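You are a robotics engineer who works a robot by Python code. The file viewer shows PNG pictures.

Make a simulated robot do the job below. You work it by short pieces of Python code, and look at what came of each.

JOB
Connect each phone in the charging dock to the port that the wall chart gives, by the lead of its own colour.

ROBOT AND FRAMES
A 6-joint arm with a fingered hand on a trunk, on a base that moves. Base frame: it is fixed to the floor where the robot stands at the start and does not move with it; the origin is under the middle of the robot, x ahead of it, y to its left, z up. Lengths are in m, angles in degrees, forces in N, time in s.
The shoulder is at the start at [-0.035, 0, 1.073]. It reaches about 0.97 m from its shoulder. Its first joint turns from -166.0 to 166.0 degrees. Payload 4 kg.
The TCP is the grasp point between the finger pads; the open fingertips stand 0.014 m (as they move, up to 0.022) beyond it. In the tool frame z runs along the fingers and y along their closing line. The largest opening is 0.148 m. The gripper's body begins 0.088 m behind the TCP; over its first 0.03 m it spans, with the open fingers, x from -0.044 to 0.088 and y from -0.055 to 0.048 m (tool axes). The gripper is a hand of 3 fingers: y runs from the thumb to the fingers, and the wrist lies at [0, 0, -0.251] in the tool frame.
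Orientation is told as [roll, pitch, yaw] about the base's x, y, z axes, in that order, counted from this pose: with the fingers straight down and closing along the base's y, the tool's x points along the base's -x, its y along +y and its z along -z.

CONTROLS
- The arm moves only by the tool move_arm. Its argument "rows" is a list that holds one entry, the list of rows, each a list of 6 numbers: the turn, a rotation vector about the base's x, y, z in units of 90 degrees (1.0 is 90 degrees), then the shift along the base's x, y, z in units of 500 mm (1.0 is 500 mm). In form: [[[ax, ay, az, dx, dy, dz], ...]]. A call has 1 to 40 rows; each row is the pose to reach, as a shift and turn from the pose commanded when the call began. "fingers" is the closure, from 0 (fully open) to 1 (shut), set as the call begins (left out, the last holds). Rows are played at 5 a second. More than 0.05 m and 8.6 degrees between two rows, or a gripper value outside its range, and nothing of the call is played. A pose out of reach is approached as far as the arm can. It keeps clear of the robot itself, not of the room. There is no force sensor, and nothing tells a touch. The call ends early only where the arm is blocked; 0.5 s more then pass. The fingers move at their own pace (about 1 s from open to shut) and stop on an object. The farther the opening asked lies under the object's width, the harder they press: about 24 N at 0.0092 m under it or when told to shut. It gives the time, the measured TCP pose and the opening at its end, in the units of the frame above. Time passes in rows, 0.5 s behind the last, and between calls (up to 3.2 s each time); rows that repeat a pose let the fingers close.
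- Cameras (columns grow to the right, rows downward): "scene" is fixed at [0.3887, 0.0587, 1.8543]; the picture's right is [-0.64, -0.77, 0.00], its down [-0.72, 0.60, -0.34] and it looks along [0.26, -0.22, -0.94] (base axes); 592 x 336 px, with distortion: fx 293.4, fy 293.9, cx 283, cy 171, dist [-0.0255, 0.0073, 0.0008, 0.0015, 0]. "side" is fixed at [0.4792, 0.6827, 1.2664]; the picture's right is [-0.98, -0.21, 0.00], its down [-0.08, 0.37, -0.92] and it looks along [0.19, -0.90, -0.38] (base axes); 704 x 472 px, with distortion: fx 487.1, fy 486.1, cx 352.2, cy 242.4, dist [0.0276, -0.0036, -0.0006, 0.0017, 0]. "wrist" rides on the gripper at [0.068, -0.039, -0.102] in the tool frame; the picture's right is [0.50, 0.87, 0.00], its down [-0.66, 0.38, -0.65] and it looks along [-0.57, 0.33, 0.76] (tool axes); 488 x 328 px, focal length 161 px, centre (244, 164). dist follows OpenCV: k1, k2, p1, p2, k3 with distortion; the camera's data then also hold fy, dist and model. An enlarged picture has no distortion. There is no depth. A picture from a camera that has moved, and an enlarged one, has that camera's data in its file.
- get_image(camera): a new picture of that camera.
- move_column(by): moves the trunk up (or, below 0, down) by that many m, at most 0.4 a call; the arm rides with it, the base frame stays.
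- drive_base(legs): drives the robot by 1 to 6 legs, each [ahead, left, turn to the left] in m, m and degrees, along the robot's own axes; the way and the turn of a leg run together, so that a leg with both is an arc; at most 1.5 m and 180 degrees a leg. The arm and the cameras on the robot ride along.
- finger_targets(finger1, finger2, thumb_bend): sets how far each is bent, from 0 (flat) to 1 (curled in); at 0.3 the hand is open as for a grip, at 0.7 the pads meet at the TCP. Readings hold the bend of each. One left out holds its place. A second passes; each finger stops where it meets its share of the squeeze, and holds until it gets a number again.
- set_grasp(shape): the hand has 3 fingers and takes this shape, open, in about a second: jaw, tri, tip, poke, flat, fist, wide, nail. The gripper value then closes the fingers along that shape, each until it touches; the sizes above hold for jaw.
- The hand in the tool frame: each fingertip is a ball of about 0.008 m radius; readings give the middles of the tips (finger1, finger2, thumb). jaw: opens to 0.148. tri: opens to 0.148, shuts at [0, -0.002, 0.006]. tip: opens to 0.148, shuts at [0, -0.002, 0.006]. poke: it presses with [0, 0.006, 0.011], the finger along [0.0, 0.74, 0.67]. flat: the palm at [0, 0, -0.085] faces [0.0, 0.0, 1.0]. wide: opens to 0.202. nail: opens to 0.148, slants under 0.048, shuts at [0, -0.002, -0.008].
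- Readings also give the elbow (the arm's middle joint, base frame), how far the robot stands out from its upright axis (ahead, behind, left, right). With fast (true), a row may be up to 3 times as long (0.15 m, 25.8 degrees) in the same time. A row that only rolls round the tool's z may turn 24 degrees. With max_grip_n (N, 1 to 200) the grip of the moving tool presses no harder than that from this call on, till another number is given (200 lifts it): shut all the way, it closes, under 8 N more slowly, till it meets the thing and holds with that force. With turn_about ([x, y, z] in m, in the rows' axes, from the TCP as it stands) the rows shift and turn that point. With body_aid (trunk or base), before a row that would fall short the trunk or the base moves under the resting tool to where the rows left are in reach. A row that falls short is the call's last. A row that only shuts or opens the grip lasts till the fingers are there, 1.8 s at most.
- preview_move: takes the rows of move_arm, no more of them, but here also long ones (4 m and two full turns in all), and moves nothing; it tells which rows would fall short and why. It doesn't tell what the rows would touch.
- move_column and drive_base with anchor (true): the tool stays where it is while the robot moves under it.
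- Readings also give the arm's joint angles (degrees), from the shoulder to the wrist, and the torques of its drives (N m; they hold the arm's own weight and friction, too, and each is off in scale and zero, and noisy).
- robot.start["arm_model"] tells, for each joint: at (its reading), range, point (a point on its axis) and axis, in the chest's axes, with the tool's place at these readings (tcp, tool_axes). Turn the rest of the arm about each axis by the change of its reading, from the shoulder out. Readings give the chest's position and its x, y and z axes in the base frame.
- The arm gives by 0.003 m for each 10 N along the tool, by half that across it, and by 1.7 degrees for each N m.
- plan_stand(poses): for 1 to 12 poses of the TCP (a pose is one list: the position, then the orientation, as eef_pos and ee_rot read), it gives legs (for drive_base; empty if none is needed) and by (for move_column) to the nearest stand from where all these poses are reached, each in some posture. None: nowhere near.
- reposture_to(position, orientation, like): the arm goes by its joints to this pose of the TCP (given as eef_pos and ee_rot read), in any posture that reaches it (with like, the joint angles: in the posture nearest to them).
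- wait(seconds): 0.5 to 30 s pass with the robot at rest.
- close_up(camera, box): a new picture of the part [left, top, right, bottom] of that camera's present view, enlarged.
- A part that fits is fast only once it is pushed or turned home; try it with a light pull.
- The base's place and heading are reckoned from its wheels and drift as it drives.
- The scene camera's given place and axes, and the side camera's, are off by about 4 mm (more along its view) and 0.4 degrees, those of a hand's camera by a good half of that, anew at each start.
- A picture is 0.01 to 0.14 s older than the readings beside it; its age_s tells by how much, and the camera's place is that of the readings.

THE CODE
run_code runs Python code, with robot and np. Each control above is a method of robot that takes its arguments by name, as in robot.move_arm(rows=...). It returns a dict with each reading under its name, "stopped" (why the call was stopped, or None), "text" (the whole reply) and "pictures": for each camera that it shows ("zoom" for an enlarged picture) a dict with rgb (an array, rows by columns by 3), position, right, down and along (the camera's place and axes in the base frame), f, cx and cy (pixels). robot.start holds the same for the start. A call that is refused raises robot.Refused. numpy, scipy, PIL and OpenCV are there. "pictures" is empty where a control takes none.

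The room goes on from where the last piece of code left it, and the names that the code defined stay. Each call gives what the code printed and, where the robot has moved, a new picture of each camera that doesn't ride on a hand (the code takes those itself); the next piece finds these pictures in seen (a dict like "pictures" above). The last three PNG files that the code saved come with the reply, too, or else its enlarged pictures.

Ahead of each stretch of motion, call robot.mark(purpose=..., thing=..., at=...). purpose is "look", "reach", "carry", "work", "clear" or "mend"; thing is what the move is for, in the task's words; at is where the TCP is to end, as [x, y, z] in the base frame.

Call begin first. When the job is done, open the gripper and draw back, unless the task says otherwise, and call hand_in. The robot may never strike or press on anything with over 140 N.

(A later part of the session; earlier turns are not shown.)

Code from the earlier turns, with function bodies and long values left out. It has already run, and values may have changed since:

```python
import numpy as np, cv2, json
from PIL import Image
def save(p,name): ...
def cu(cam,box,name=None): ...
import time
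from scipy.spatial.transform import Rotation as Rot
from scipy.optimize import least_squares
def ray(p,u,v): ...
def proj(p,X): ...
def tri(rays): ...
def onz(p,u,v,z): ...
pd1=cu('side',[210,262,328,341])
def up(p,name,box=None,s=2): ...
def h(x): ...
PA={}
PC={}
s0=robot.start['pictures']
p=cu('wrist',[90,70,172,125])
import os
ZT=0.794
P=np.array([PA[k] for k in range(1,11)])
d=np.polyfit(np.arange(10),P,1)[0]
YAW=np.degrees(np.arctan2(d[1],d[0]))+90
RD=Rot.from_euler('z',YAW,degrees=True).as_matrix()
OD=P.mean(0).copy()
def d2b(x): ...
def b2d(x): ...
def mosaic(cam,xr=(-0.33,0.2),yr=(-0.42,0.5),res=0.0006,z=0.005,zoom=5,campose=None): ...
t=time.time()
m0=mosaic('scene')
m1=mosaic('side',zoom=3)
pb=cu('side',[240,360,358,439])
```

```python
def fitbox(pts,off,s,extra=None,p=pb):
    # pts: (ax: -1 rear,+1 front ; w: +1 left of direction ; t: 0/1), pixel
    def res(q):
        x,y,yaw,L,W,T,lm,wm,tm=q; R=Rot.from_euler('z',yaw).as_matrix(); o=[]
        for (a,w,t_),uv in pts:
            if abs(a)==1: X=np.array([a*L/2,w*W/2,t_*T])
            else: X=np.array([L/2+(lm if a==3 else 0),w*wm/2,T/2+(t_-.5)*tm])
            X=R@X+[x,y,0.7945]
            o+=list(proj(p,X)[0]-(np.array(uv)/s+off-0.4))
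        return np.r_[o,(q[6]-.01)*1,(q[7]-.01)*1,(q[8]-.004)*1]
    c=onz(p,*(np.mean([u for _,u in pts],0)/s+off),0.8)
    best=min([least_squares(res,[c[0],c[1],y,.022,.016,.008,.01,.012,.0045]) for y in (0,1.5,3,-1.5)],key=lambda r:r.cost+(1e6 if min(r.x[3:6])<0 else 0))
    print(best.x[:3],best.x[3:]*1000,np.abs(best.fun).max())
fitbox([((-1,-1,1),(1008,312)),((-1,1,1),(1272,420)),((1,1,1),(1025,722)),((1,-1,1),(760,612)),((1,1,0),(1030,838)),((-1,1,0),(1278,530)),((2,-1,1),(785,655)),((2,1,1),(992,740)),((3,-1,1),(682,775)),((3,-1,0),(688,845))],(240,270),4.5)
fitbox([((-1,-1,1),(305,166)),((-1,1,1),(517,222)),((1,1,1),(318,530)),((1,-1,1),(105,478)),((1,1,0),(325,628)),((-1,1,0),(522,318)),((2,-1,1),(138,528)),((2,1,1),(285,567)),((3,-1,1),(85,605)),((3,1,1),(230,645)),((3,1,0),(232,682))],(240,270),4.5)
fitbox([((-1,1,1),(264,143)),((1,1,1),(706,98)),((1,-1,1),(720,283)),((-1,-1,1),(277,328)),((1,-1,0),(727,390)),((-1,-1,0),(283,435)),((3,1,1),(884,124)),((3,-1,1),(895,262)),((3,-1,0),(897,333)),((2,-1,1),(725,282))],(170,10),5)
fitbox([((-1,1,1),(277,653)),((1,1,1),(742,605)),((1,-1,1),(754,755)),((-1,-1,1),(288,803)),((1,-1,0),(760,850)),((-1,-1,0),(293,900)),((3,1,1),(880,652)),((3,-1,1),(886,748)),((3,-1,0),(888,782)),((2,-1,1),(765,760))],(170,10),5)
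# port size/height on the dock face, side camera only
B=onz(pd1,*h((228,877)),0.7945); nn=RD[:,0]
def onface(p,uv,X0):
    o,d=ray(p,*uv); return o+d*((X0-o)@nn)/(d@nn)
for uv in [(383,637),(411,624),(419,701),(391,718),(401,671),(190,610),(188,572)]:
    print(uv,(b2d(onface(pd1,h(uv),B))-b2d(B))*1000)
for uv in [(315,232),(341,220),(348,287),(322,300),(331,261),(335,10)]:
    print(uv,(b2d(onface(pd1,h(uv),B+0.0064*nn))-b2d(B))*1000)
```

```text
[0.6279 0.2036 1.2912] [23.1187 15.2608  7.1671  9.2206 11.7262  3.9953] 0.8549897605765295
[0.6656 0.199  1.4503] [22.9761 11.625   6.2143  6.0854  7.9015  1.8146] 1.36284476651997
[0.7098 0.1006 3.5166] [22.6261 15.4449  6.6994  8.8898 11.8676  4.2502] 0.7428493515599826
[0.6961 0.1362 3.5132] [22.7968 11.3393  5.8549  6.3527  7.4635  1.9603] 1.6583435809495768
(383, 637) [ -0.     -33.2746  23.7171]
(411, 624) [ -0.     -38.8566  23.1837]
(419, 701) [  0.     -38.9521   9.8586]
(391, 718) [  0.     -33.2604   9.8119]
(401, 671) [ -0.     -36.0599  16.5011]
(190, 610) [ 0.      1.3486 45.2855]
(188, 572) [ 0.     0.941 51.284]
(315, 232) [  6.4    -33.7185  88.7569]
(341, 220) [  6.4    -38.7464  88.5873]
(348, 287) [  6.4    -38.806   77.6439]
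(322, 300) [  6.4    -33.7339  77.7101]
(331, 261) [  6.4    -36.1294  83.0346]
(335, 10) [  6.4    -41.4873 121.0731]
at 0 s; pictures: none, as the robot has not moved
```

```python
p=cu('scene',[270,236,446,336]);Image.fromarray(np.clip(p['rgb']*2.0,0,255).astype(np.uint8)).resize((1184,672)).save('a.png')
R0=np.diag([-1.,1,-1])
def rpy2R(r): return Rot.from_euler('xyz',r,degrees=True).as_matrix()@R0
def R2rpy(R): return Rot.from_matrix(R@R0.T).as_euler('xyz',degrees=True)
def Rz(a): return Rot.from_euler('z',a,degrees=True).as_matrix()
def Ry(a): return Rot.from_euler('y',a,degrees=True).as_matrix()
def Rx(a): return Rot.from_euler('x',a,degrees=True).as_matrix()
# hand for a plug heading psi (dock frame); tilt>0 leans the wrist back over the lead; spin: 180 = camera on the tip side
def handR(psi,tilt,spin=180): return RD@Rz(psi)@Ry(-tilt)@Rz(spin)@R0
plugsA=dict(green=(-.086,.156,-32),yellow=(-.078,.046,-43),brown=(-.145,.248,-140),blue=(-.261,.312,94),red=(-.222,-.005,-108),white=(-.143,-.042,84),orange=(-.25,-.1,154),pink=(-.207,-.306,-157),black=(-.125,-.401,-92),purple=(-.088,-.349,175))
poses=[list(d2b([x,y,.01]))+list(R2rpy(handR(a,30))) for x,y,a in plugsA.values()]
poses+=[list(d2b([-.02,y,.017]))+list(R2rpy(handR(0,30))) for y in (.189,-.189)]
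r=robot.plan_stand(poses=[[float(v) for v in q] for q in poses]);print(r['text'])
r=robot.plan_stand(poses=[[float(v) for v in q] for q in poses[:9]+poses[10:]]);print(r['text'])
for z in (0.1,0.3,0.5,0.7): print(z,onz(s0['scene'],318,322,z),onz(s0['scene'],338,303,z))
```

```text
legs: [[0.375, -0.075, 0.0]]
by: 0.0
legs: [[0.3, 0.075, 0.0]]
by: 0.0
0.1 [0.0939 0.0609 0.1   ] [ 0.093  -0.0865  0.1   ]
0.3 [0.1275 0.0606 0.3   ] [ 0.1267 -0.07    0.3   ]
0.5 [0.1611 0.0604 0.5   ] [ 0.1604 -0.0534  0.5   ]
0.7 [0.1947 0.0601 0.7   ] [ 0.1941 -0.0369  0.7   ]
at 0 s; pictures: scene, side, a.png
```

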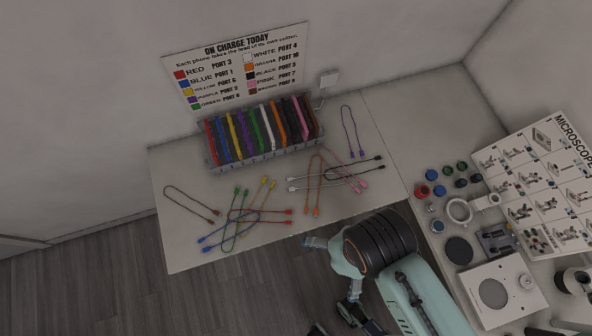

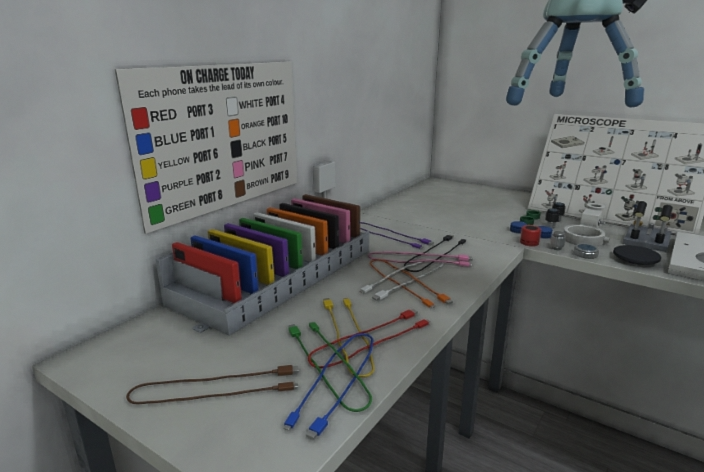

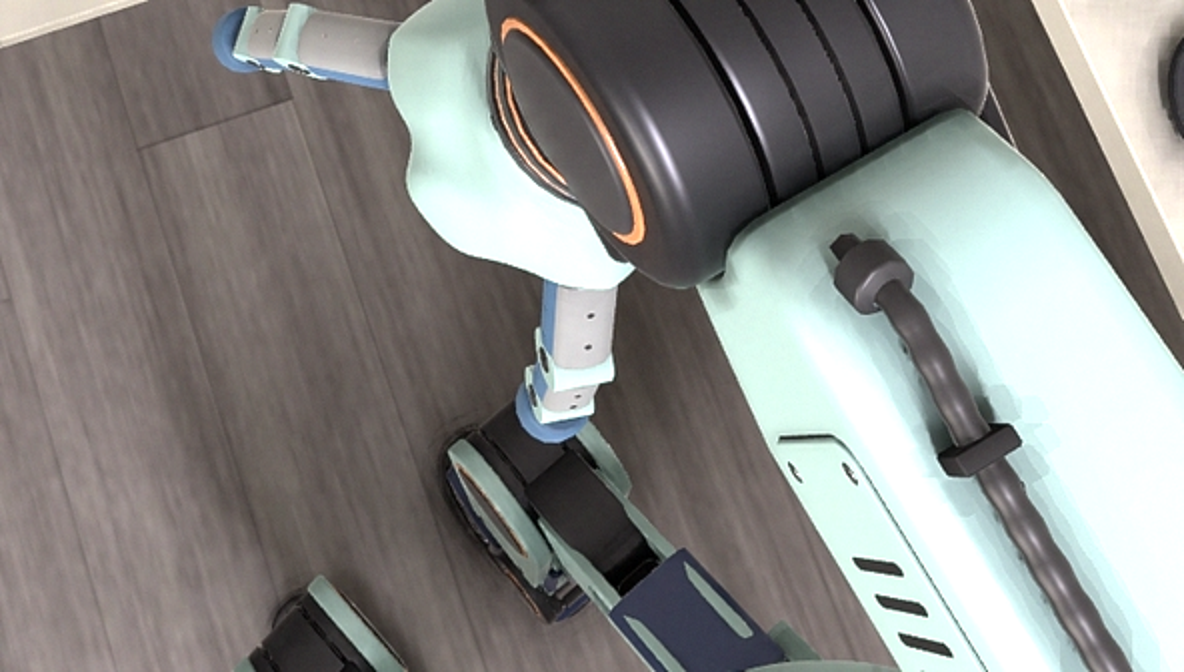

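```python
AM=robot.start['arm_model']; JI=[0,1,3,4,5,6]
q0=np.array(AM['at'])[JI]; JP=np.array(AM['point'])[JI]; JA=np.array(AM['axis'])[JI]; JA/=np.linalg.norm(JA,axis=1)[:,None]
JR=np.array(AM['range'])[JI]
def fk(q,pts=False):
    R=np.eye(3);t=np.zeros(3);o=[]
    for i in range(6):
        o.append(R@JP[i]+t)
        Ri=Rot.from_rotvec(JA[i]*np.radians(q[i]-q0[i])).as_matrix()
        t=t+R@(JP[i]-Ri@JP[i]);R=R@Ri
    X=R@np.array(AM['tcp'])+t; RR=R@np.array(AM['tool_axes']).T
    return (X,RR,np.array(o)) if pts else (X,RR)
def ik(X,R,cp,cR,seed):
    Xc=cR.T@(X-cp);Rc=cR.T@R
    def res(q):
        x,r=fk(q);return np.r_[(x-Xc)*1000,Rot.from_matrix(r@Rc.T).as_rotvec()*200]
    s=least_squares(res,np.clip(seed,JR[:,0]+.1,JR[:,1]-.1),bounds=(JR[:,0],JR[:,1]),max_nfev=60)
    return s.x,np.linalg.norm(s.fun)
cp0=np.array(robot.start['chest position']);cR0=np.array(robot.start['chest axes']).T
x,r=fk(q0);print(cR0@x+cp0)
def bestik(X,R,cp,cR):
    out=[]
    for j6 in (-120,0,120):
        q,e=ik(X,R,cp,cR,np.array([0,20,90,0,60,j6]));out.append((round(e,1),q))
    return min(out,key=lambda a:a[0])
for bx,by in [(-.56,-.03)]:
    bp=d2b([bx,by,0]);bp[2]=0
    cp=RD@cp0+bp;cR=RD@cR0
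    for nm,(x,y,a) in list(plugsA.items())+[('p1',(-.02,.189,0)),('p10',(-.02,-.189,0))]:
        for sp in (180,0):
            e,q=bestik(d2b([x,y,.01]),handR(a,35,sp),cp,cR);print(nm,sp,e,q.round(0))
    print(bp)
```

```text
[ 0.338  -0.0678  1.2039]
green 180 0.0 [ -34.   37.  111.  -81.   37. -132.]
green 0 0.0 [-34.  37. 111. -81.  37.  48.]
yellow 180 0.0 [ -23.   35.  115.  -84.   35. -128.]
yellow 0 0.0 [-22.  35. 115. -84.  35.  52.]
brown 180 0.0 [-33.  61.  55.  -8.  91. -93.]
brown 0 0.0 [-33.  61.  55.  -8.  91.  87.]
blue 180 0.0 [-29.  32. 125.  92.  27. -64.]
blue 0 0.0 [-29.  32. 125.  92.  27. 116.]
red 180 0.0 [ -21.   35.  115.  -39.   53. -108.]
red 0 0.0 [-21.  35. 115. -39.  53.  72.]
white 180 0.0 [ 19.  36. 111.  54.  48. -59.]
white 0 0.0 [  19.   36.  111. -126.  -48.  -59.]
orange 180 0.0 [ 16.  38. 105.   9.  62. -87.]
orange 0 0.0 [ 16.  38. 105.   9.  62.  93.]
pink 180 0.0 [  23.   45.   88.  -23.   65. -121.]
pink 0 0.0 [ 23.  45.  88. -23.  65.  59.]
black 180 0.0 [  25.   42.   98.  -61.   32. -150.]
black 0 0.0 [ 26.  42.  98. -61.  32.  30.]
purple 180 6.4 [  27.   80.   12.   -9.  110. -114.]
purple 0 6.3 [ 27.  80.  12.  -9. 110.  66.]
p1 180 0.0 [ -27.   38.  108. -110.   19. -140.]
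p1 0 0.0 [ -27.   38.  108.   70.  -19. -140.]
p10 180 0.0 [ 20.  35. 112. 127.  18. -53.]
p10 0 0.0 [ 20.  35. 112. -53. -18. -53.]
[0.2248 0.0036 0.    ]
at 0 s; pictures: none, as the robot has not moved
```

```python
bp=d2b([-.62,.05,0]);print(bp)
robot.mark(purpose='reach',thing='yellow lead',at=[float(v) for v in d2b([-.09,.05,.1])])
r=robot.drive_base(legs=[[round(float(bp[0]),3),round(float(bp[1]),3),0]]);print(r['text']);last=r
```

```text
[0.1997 0.1003 0.795 ]
t: 2.0
eef_pos: [0.5279, 0.0264, 1.202]
ee_rot: [0.0, 0.0, -0.2]
opening: 0.1478
shape: jaw
bend: [0.3, 0.3, 0.3]
fingertips: [[0.0711, 0.0417, 0.0065], [-0.0711, 0.0415, 0.0063], [0.0001, -0.0809, 0.0063]]
joint angles: [12.8, -10.4, 0.0, 96.2, 2.2, 84.8, -102.8]
joint torques: [0.15, -8.66, -0.63, -7.49, -0.1, 0.13, 0.02]
elbow: [0.1918, 0.1025, 1.4472]
trunk travel left (down, up): [-0.225, 0.092]
robot x, y, heading: [0.1874, 0.0983, -0.5]
stands out: [0.422, 0.302, 0.362, 0.26]
chest position: [0.1274, 0.0968, 1.0771]
chest axes: [[0.9856, -0.0038, -0.169], [0.0038, 1.0, -0.0001], [0.169, -0.0005, 0.9856]]
at 2 s; pictures: scene, side
```

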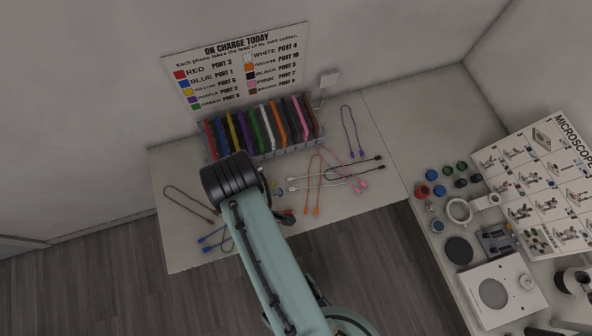

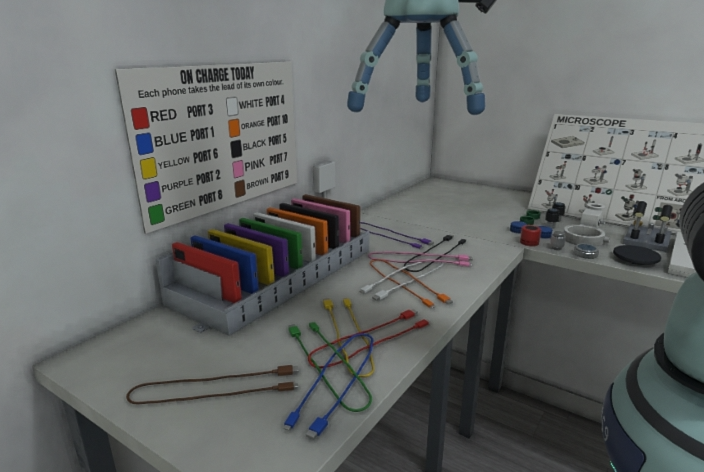

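```python
from scipy.spatial.transform import Slerp
def meas(r=None):
    r=r or last; return np.array(r['eef_pos']),rpy2R(r['ee_rot'])
CX,CR=meas()
pic_open=dict(side=cu('side',[340,10,500,118]),r=last,wrist=robot.get_image(camera='wrist')['pictures']['wrist'])
def path(wps,v=0.04,w=7.5,blend=0.35,ease=True,start=None):
    X=[(start or (CX,CR))[0]]+[np.array(a,float) for a,_ in wps]; R=[(start or (CX,CR))[1]]+[b for _,b in wps]
    L=[max(np.linalg.norm(X[i+1]-X[i])/v,np.degrees(Rot.from_matrix(R[i+1]@R[i].T).magnitude())/w,1e-3) for i in range(len(wps))]
    S=np.r_[0,np.cumsum(L)]; X=np.array(X); sl=Slerp(S,Rot.from_matrix(R))
    T=S[-1]; ramp=min(2.0,T/2) if ease else 0
    n=max(1,int(np.ceil(T+ramp))); out=[]
    for k in range(1,n+1):
        t=k*(T+ramp)/n
        if ramp>0 and t<ramp: s=t*t/2/ramp
        elif ramp>0 and t>T: s=T-(T+ramp-t)**2/2/ramp
        else: s=t-ramp/2
        s=min(max(s,0),T)
        hw=min(blend*3,s,T-s) if len(wps)>1 else 0
        ss=np.clip(s+np.linspace(-hw,hw,5),0,T)
        out.append((np.array([np.interp(ss,S,X[:,j]).mean() for j in range(3)]),sl(ss).mean().as_matrix()))
    return out
def torows(ps): return [[[float(x) for x in np.r_[Rot.from_matrix(R@CR.T).as_rotvec()/(np.pi/2),(X-CX)/0.5]] for X,R in ps]]
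def jpath(ps,r=None,q=None,show=True):
    r=r or last
    cp=np.array(r['chest position']);cR=np.array(r['chest axes']).T
    q=np.array(r['joint angles'])[JI] if q is None else q; Q=[];E=[]
    for X,R in ps:
        q,e=ik(X,R,cp,cR,q);Q.append(q);E.append(e)
    Q=np.array(Q)
    if show: print('n',len(ps),'end',Q[-1].round(0),'min|j5|',np.abs(Q[:,4]).min().round(0),'maxstep',np.abs(np.diff(Q,axis=0)).max(0).round(0) if len(Q)>1 else 0,'err',round(max(E),1))
    return Q,E
def brief(r):
    X,R=meas(r)
    print('t',r['t'],'stop',r['stopped'],'D',b2d(X),'err mm',((X-CX)@RD*1000).round(1),'deg',np.degrees(Rot.from_matrix(R@CR.T).as_rotvec()@RD).round(1),'open',r['opening'],'bend',r['bend'],'\n tips',np.array(r['fingertips']).round(4).tolist(),'\n q',r['joint angles'],'tq',r['joint torques'])
def play(ps,quiet=False,**kw):
    global CX,CR,last
    while ps:
        part,ps=ps[:40],ps[40:]
        r=robot.move_arm(rows=torows(part),**kw);last=r
        if r['stopped']:
            print('STOPPED',r['text']);CX,CR=meas(r);return r
        CX,CR=part[-1][0].copy(),part[-1][1].copy()
    if not quiet: brief(r)
    return r
def mark(purpose,thing,X): robot.mark(purpose=purpose,thing=thing,at=[round(float(v),4) for v in X])
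Rt=handR(-43,30);Xt=d2b([-.10,.066,.09])
print(Rot.from_matrix(Rt@CR.T).as_rotvec()*57.3)
ps=path([(Xt,Rt)]);Q,E=jpath(ps);print(Q.round(0))
print(robot.preview_move(rows=torows(ps))['text'])
```

```text
[-29.9009  19.243  111.8415]
n 18 end [   8.   25.  109.  -53.   30. -167.] min|j5| 30.0 maxstep [1. 3. 1. 5. 4. 6.] err 0.0
[[  13.  -10.   97.    2.   84. -104.]
 [  12.   -9.   97.   -0.   82. -109.]
 [  11.   -6.   98.   -2.   80. -114.]
 [  10.   -4.   99.   -5.   77. -120.]
 [   9.   -2.  100.   -7.   74. -125.]
 [   8.   -0.  101.  -10.   71. -130.]
 [   8.    2.  102.  -13.   68. -135.]
 [   7.    4.  103.  -15.   64. -140.]
 [   7.    6.  104.  -18.   61. -144.]
 [   6.    9.  105.  -21.   57. -148.]
 [   6.   11.  105.  -25.   53. -152.]
 [   6.   13.  106.  -28.   50. -156.]
 [   6.   15.  107.  -32.   46. -159.]
 [   6.   18.  108.  -36.   42. -162.]
 [   7.   20.  108.  -41.   38. -164.]
 [   7.   23.  108.  -47.   34. -166.]
 [   8.   25.  109.  -51.   31. -167.]
 [   8.   25.  109.  -53.   30. -167.]]
every row is in reach
fingertips at the last pose, as now bent (base frame): [[0.677, -0.158, 0.916], [0.626, -0.047, 0.846], [0.763, -0.051, 0.881]]
at 2 s; pictures: scene, side, 043_zoom.png
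```

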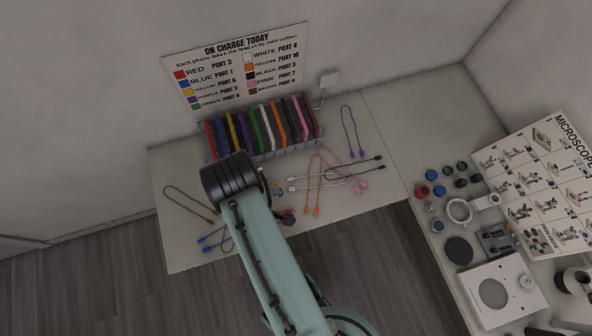

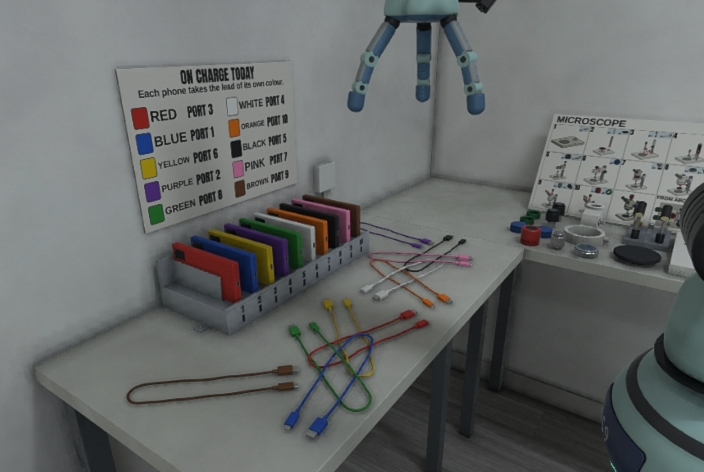

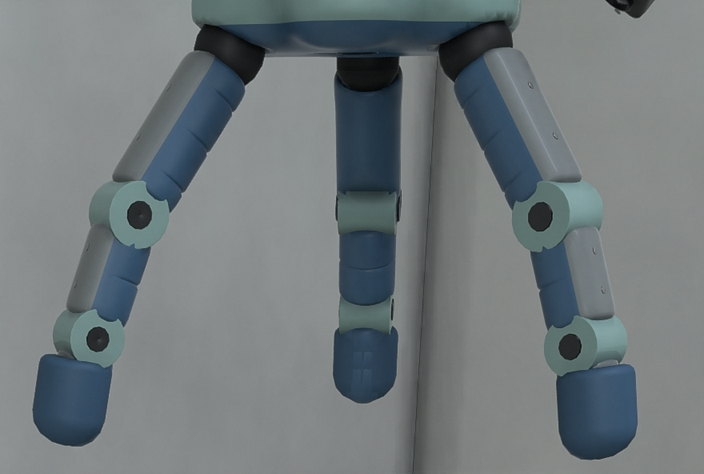

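```python
cp=np.array(last['chest position']);cR=np.array(last['chest axes']).T
print(b2d(cp))
for dz in (0,-.12):
  for tilt in (22,):
    for nm,(x,y,a,z) in [(k,v+(.01,)) for k,v in plugsA.items()]+[('p%d'%k,(-.02,.189-.042*(k-1),0,.017)) for k in (1,3,4,5,6,8,10)]+[('c%d'%k,(-.02,.189-.042*(k-1),0,.083)) for k in (1,4,10)]:
        e,q=bestik(d2b([x,y,z]),handR(a,tilt,210),cp+[0,0,dz],cR);print(dz,tilt,nm,e,q.round(0))
```

```text
[-0.6855  0.0193  0.2821]
0 22 green 0.0 [  3.  37.  99. -41.  26. 148.]
0 22 yellow 0.0 [ 13.  36. 101. -39.  24. 146.]
0 22 brown 0.0 [  -3.   52.   65.   -6.   75. -132.]
0 22 blue 0.0 [ -3.  30. 116.  52.  26. -57.]
0 22 red 0.0 [  16.   32.  111.  -28.   40. -162.]
0 22 white 0.0 [ 40.  40.  97.  39.  47. -72.]
0 22 orange 0.0 [  41.   39.  100.   10.   56. -122.]
0 22 pink 0.0 [  51.   51.   75.  -11.   61. -166.]
0 22 black 0.0 [ 54.  54.  70. -17.  41. 133.]
0 22 purple 28.8 [  52.   80.   12.   -2.   95. -146.]
0 22 p1 0.0 [  6.  41.  89. -15.  20.  90.]
0 22 p3 0.0 [14. 39. 93. -3. 17. 71.]
0 22 p4 0.0 [19. 39. 94.  6. 16. 59.]
0 22 p5 0.0 [23. 39. 95. 14. 16. 47.]
0 22 p6 0.0 [  28.   40.   94. -159.  -17. -144.]
0 22 p8 0.0 [  36.   42.   90. -149.  -21. -159.]
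0 22 p10 0.0 [  44.   46.   84. -146.  -26. -168.]
0 22 c1 0.0 [  6.  34.  89. -11.  27.  86.]
0 22 c4 0.0 [19. 32. 94.  5. 23. 60.]
0 22 c10 0.0 [  45.   39.   83. -152.  -32. -163.]
-0.12 22 green 0.0 [  3.  24.  98. -28.  37. 133.]
-0.12 22 yellow 0.0 [ 14.  24.  99. -26.  36. 131.]
-0.12 22 brown 0.0 [  -3.   43.   63.   -6.   86. -133.]
-0.12 22 blue 0.0 [ -3.  15. 115.  34.  37. -36.]
-0.12 22 red 0.0 [  16.   18.  110.  -22.   54. -171.]
-0.12 22 white 0.0 [ 42.  28.  96.  33.  59. -63.]
-0.12 22 orange 0.0 [  43.   27.   98.    9.   70. -120.]
-0.12 22 pink 0.0 [  53.   41.   74.  -10.   73. -170.]
-0.12 22 black 0.0 [ 56.  44.  68. -14.  52. 127.]
-0.12 22 purple 32.3 [  54.   71.   12.   -2.  104. -148.]
-0.12 22 p1 0.0 [ 6. 29. 87. -9. 33. 83.]
-0.12 22 p3 0.0 [15. 27. 92. -1. 30. 69.]
-0.12 22 p4 0.0 [19. 27. 93.  4. 29. 60.]
-0.12 22 p5 0.0 [24. 27. 93.  9. 29. 52.]
-0.12 22 p6 0.0 [29. 28. 92. 13. 30. 44.]
-0.12 22 p8 0.0 [  37.   31.   89. -159.  -33. -149.]
-0.12 22 p10 0.0 [  46.   35.   82. -155.  -38. -159.]
-0.12 22 c1 0.0 [ 6. 25. 83. -7. 41. 81.]
-0.12 22 c4 0.0 [20. 22. 89.  3. 38. 61.]
-0.12 22 c10 0.0 [  46.   31.   78. -158.  -46. -155.]
at 2 s; pictures: none, as the robot has not moved
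```

```python
Xt=d2b([-.088,.055,.07]); wps=[]
for s in np.linspace(0,1,7)[1:]:
    yaw=22.1+(-193-22.1)*s
    wps.append((CX+(Xt-CX)*np.array([s,s,s**1.2]),handR(-43,22*s,yaw+43)))
ps=path(wps,w=8.0);Q,E=jpath(ps)
if max(E)<1 and len(ps)<=40:
    mark('reach','large plug of the yellow lead',Xt)
    r=play(ps,fingers=0.8)
    print(r['text'])
    pw=robot.get_image(camera='wrist')['pictures']['wrist'];up(pw,'a.png',s=2.5)
    p=cu('side',[270,170,480,330]);up(p,'b.png',s=1.8)
```

```text
n 30 end [ 12.  29. 103. -33.  29. 140.] min|j5| 29.0 maxstep [ 0.  2.  1.  3.  2. 10.] err 0.0
t 8.5 stop None D [-0.0871  0.0551  0.0723] err mm [0.9 0.1 2.3] deg [-0.1  0.4 -0. ] open 0.0307 bend [0.62, 0.62, 0.62] 
 tips [[0.0204, 0.0124, 0.0057], [-0.0199, 0.0122, 0.0057], [0.0004, -0.0223, 0.0059]] 
 q [12.3, 29.1, 0.0, 102.0, -32.0, 30.0, 139.8] tq [0.35, -19.71, -0.32, -5.81, -0.23, -0.14, 0.05]
t: 8.5
eef_pos: [0.6945, -0.0974, 0.8673]
ee_rot: [11.6, 18.6, 146.6]
opening: 0.0307
shape: jaw
bend: [0.62, 0.62, 0.62]
fingertips: [[0.0204, 0.0124, 0.0057], [-0.0199, 0.0122, 0.0057], [0.0004, -0.0223, 0.0059]]
joint angles: [12.3, 29.1, 0.0, 102.0, -32.0, 30.0, 139.8]
joint torques: [0.35, -19.71, -0.32, -5.81, -0.23, -0.14, 0.05]
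elbow: [0.4139, 0.0504, 1.3441]
joints allow a turn about the tool's z of: [30.0, -310.0]
trunk travel left (down, up): [-0.225, 0.092]
robot x, y, heading: [0.1878, 0.0985, -0.5]
stands out: [0.594, 0.302, 0.362, 0.26]
chest position: [0.1272, 0.0969, 1.077]
chest axes: [[0.9857, -0.0038, -0.1685], [0.0038, 1.0, 0.0], [0.1685, -0.0006, 0.9857]]
at 8 s; pictures: scene, side, a.png, b.png
```

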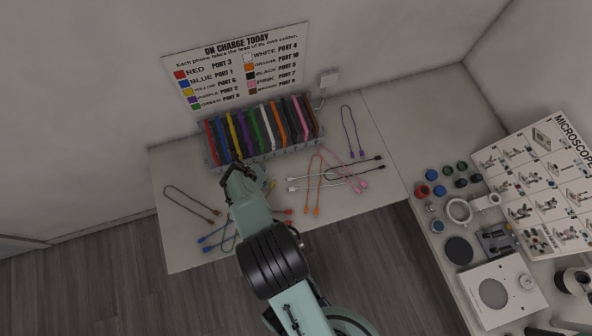

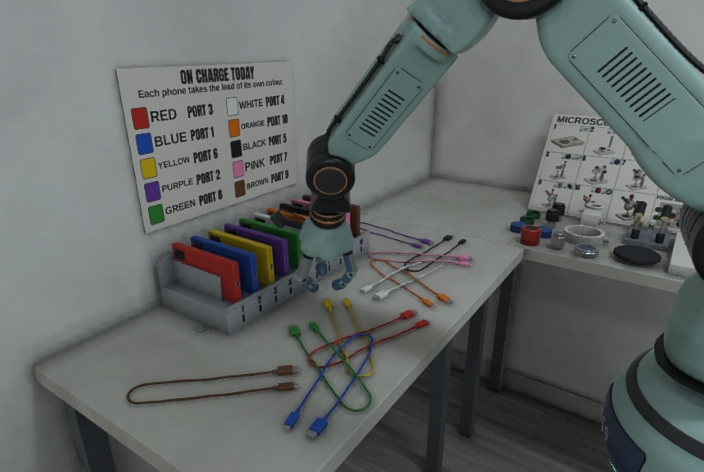

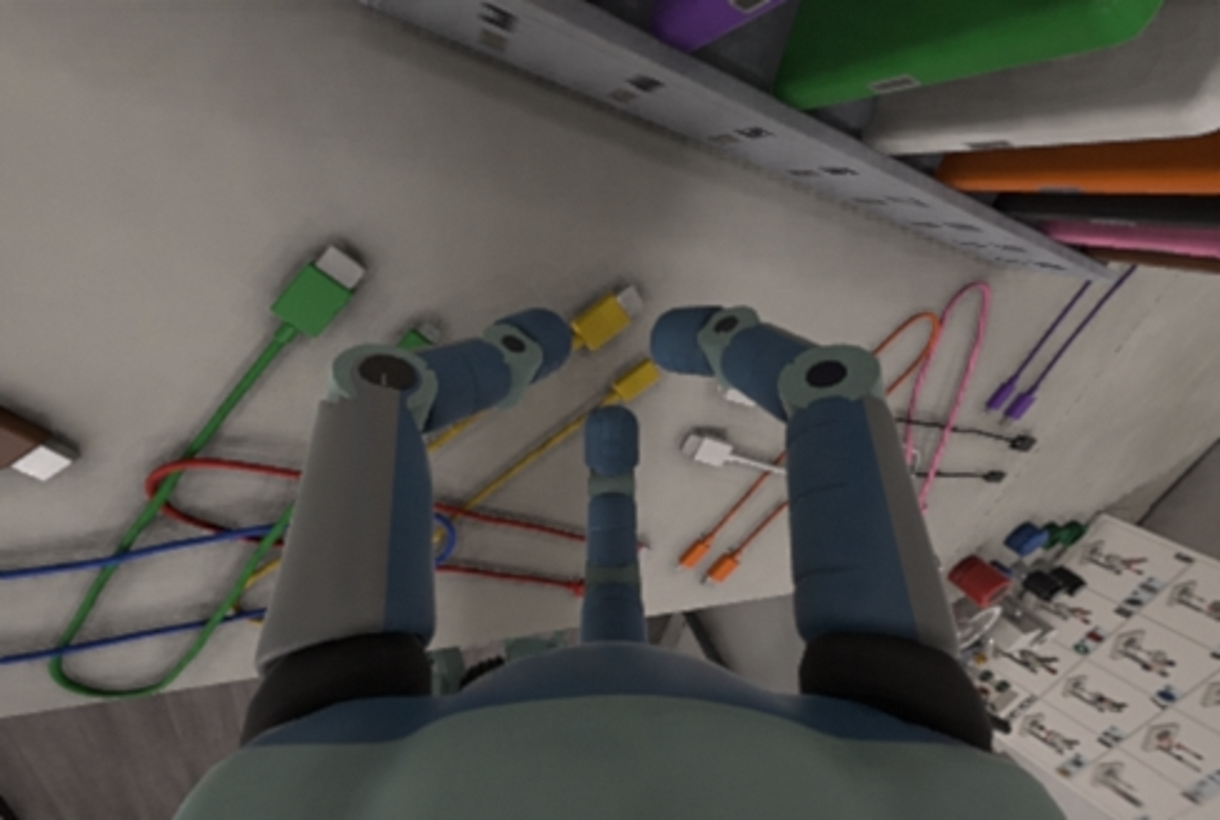

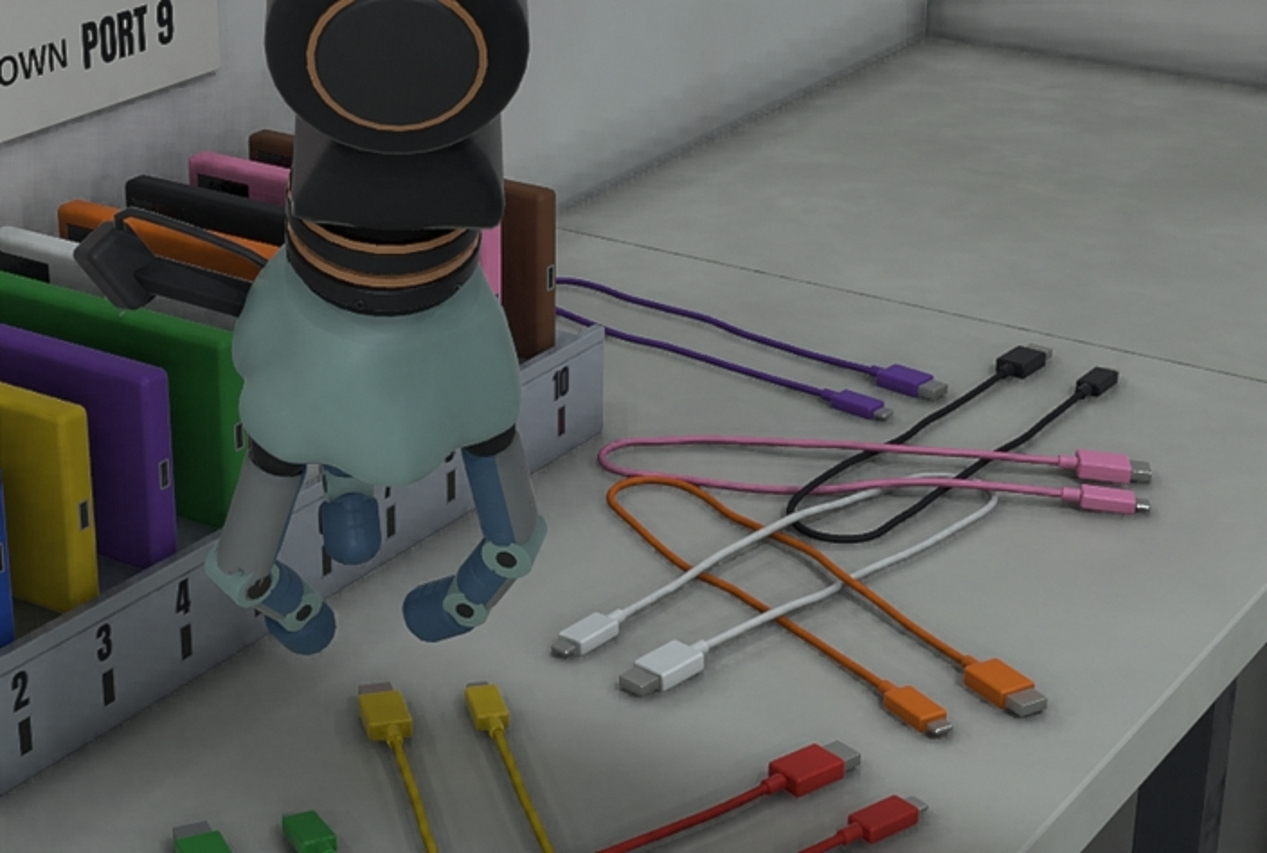

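```python
pic_h1=dict(side=cu('side',[260,210,378,289]),r=last,wrist=pw)
r=robot.finger_targets(finger1=1.0,finger2=0.608,thumb_bend=0.67);last=r;brief(r)
pw=robot.get_image(camera='wrist')['pictures']['wrist'];up(pw,'a.png',s=2.5)
p=cu('side',[270,235,388,314]);up(p,'b.png',s=1.8)
pz=cu('wrist',[200,100,300,167]);up(pz,'c.png',s=2.5)
```

```text
t 9.8 stop None D [-0.0869  0.055   0.0728] err mm [1.1 0.  2.8] deg [-0.1  0.4  0.1] open 0.0213 bend [0.9, 0.6, 0.67] 
 tips [[-0.018, -0.0102, -0.0262], [-0.0228, 0.0126, 0.0056], [0.0003, -0.0137, 0.0067]] 
 q [12.3, 29.0, 0.0, 102.0, -32.0, 30.0, 139.7] tq [0.96, -19.92, -0.58, -6.26, -0.17, -0.02, -0.01]
at 10 s; pictures: scene, side, a.png, b.png, c.png
```

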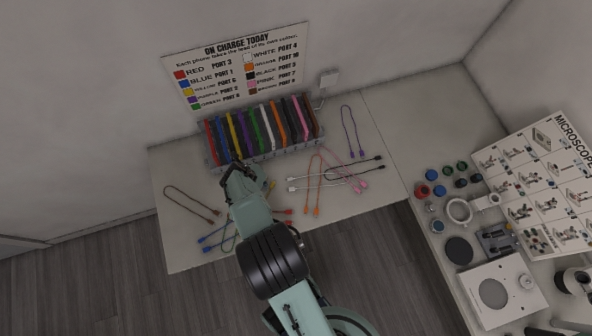

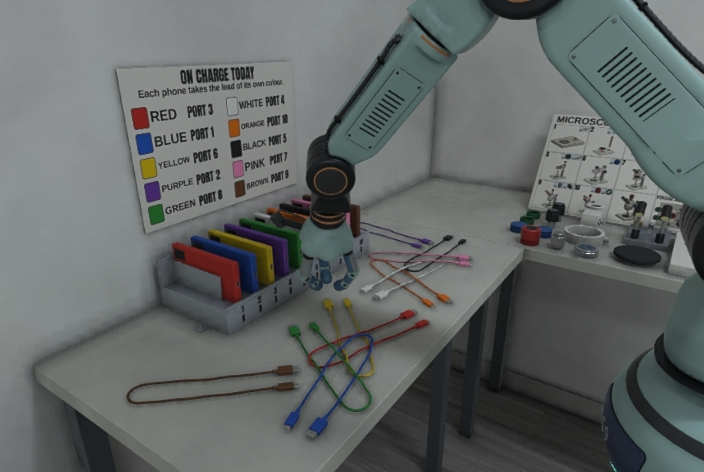

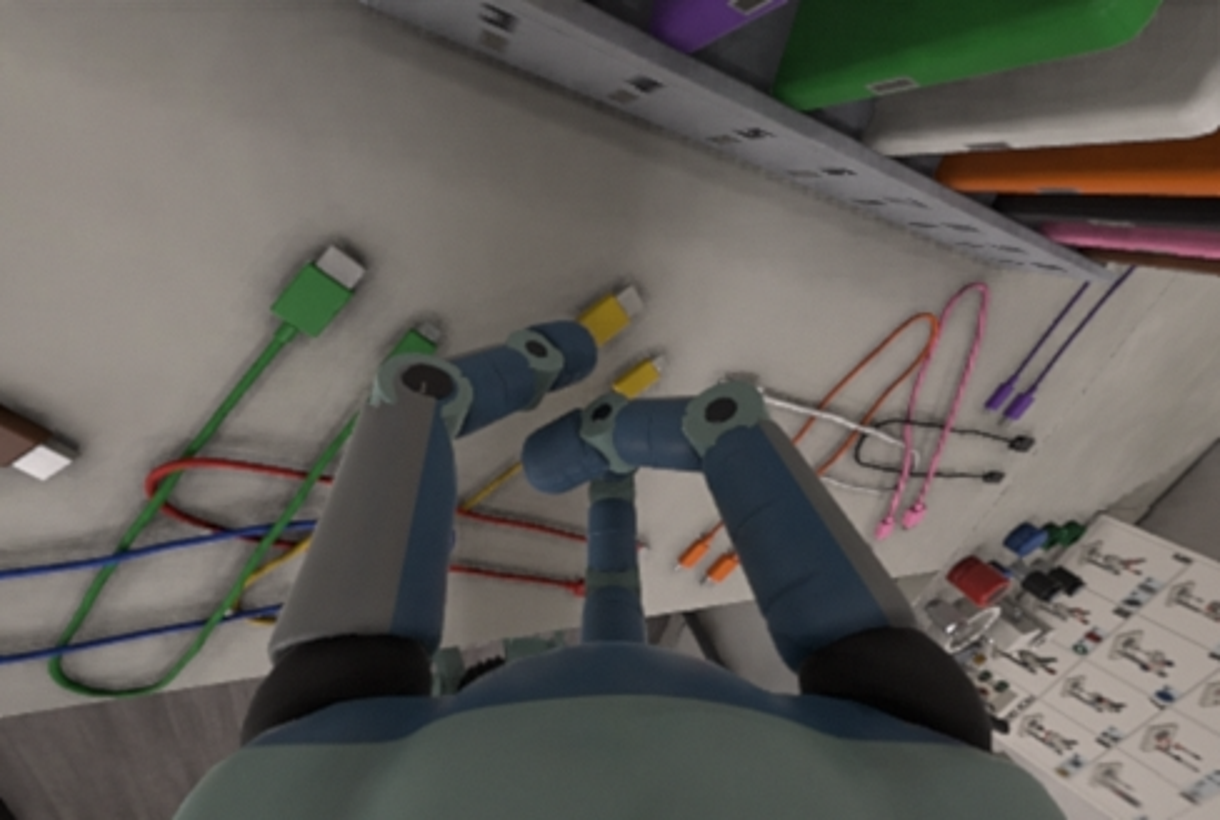

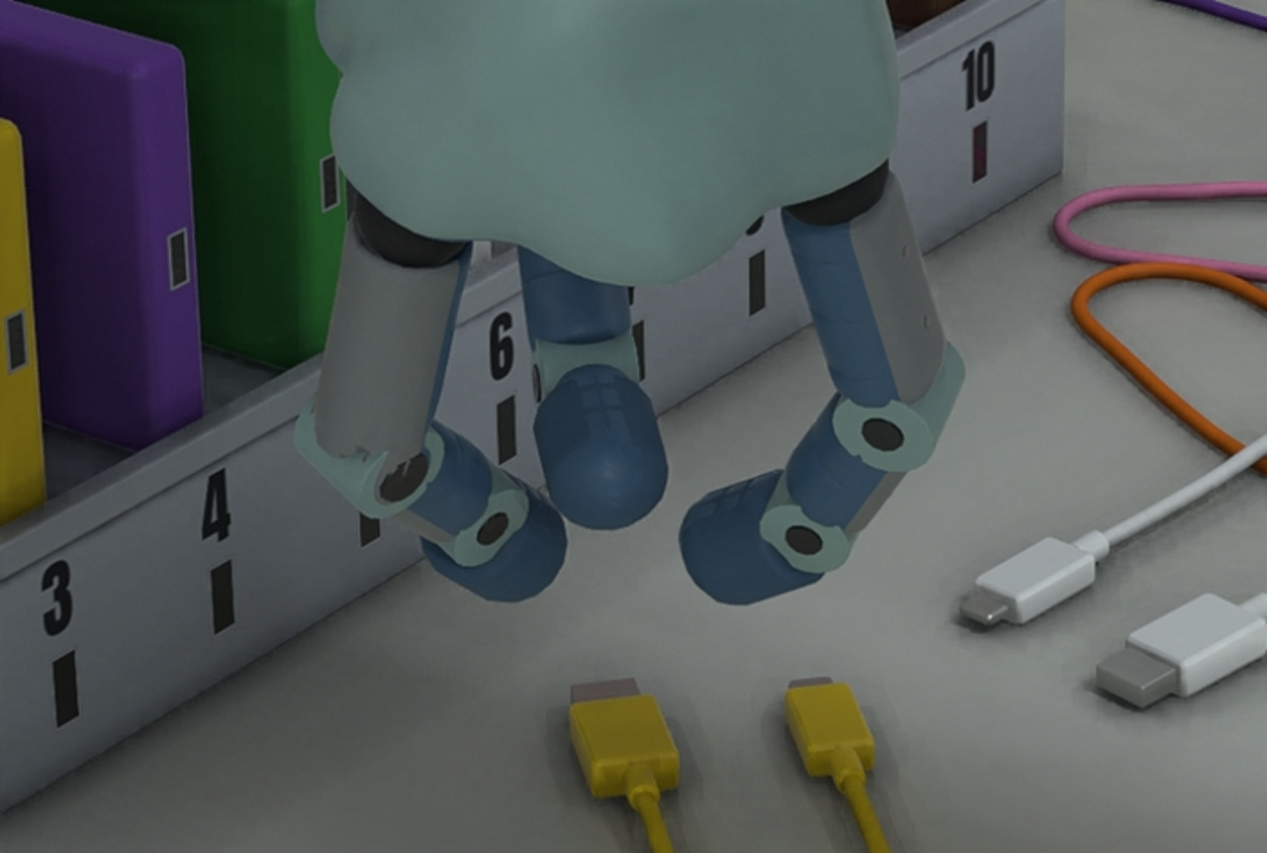

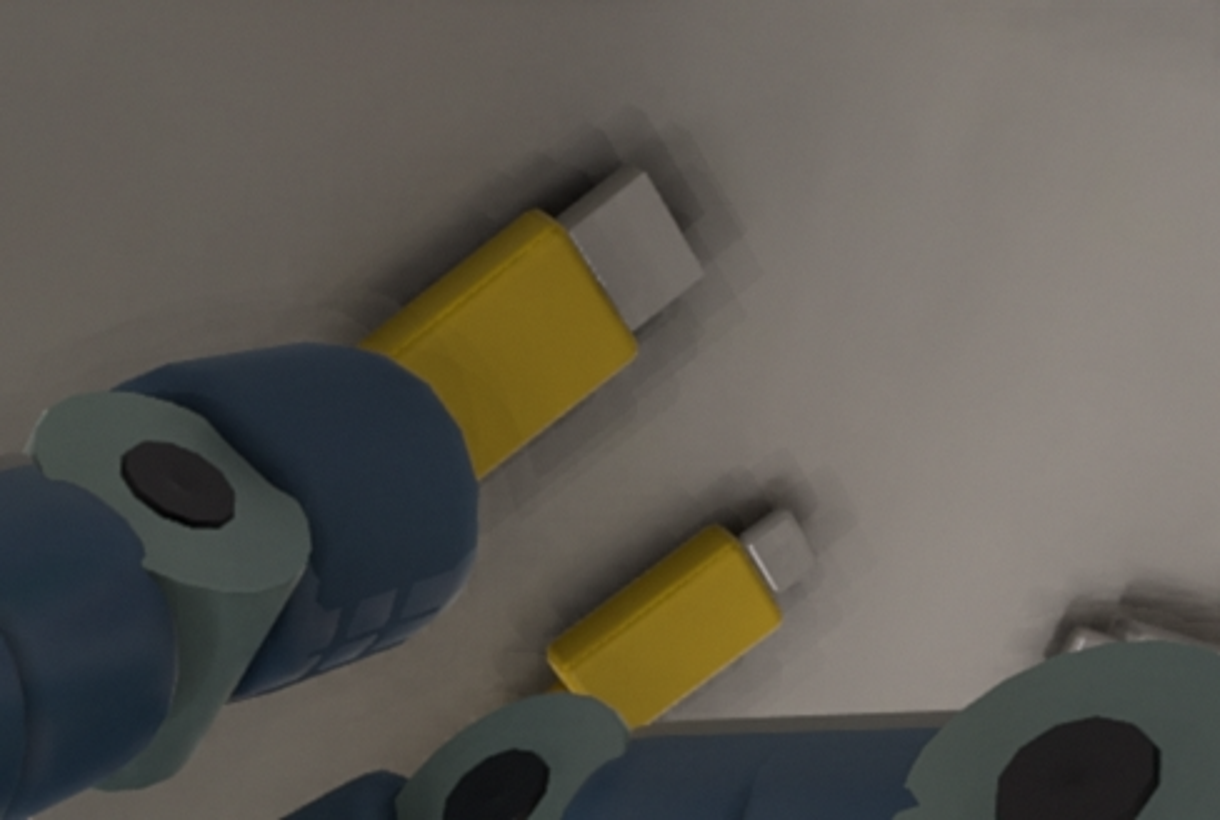

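```python
r=robot.get_image(camera='wrist');print(r['text'])
def toolpt(x,r=None):
    X,R=meas(r);return X+np.asarray(x)@R.T
def circle3(p,C,rad,n=48):
    d=C-p['position'];d/=np.linalg.norm(d);a=np.cross(d,[0,0,1.]);a/=np.linalg.norm(a);b=np.cross(d,a)
    t=np.linspace(0,2*np.pi,n);return proj(p,C+rad*(np.outer(np.cos(t),a)+np.outer(np.sin(t),b)))
def show(p,name,polys=(),pts=(),s=2,box=None,gain=1.4):
    im=np.clip(p['rgb']*gain,0,255).astype(np.uint8);ox=oy=0
    if box is not None: ox,oy=box[:2];im=im[box[1]:box[3],box[0]:box[2]]
    im=cv2.resize(im,None,fx=s,fy=s,interpolation=cv2.INTER_CUBIC)
    T=lambda q:((np.asarray(q)-[ox,oy]+0.5)*s-0.5)
    for q in polys: cv2.polylines(im,[np.round(T(q)*16).astype(np.int32)],False,(255,0,255),1,cv2.LINE_AA,4)
    for q in pts:
        q=T(q);cv2.drawMarker(im,(int(round(q[0])),int(round(q[1]))),(0,255,255),cv2.MARKER_CROSS,9,1)
    if name: Image.fromarray(im).save(name)
    return im
w1=cu('wrist',[180,0,320,94]);w2=cu('wrist',[285,0,425,94])
show(w1,'a.png',pts=list(proj(w1,np.array([PA[k] for k in range(3,8)])))+list(proj(w1,np.array([PC[k] for k in range(4,6)]))))
show(w2,'b.png',pts=list(proj(w2,np.array([PA[k] for k in range(3,11)])))+list(proj(w2,np.array([PC[k] for k in range(4,8)]))))
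p=cu('side',[270,235,388,314])
a=show(p,None,polys=[circle3(p,toolpt(t),.008) for t in last['fingertips']],box=(200,180,500,460),s=3)
b=show(pz,None,polys=[circle3(pz,toolpt(t),.008) for t in last['fingertips']],box=(0,48,260,328),s=3)
Image.fromarray(np.hstack([a,b])).save('c.png')
```

```text
taken
at 10 s; pictures: a.png, b.png, c.png
```

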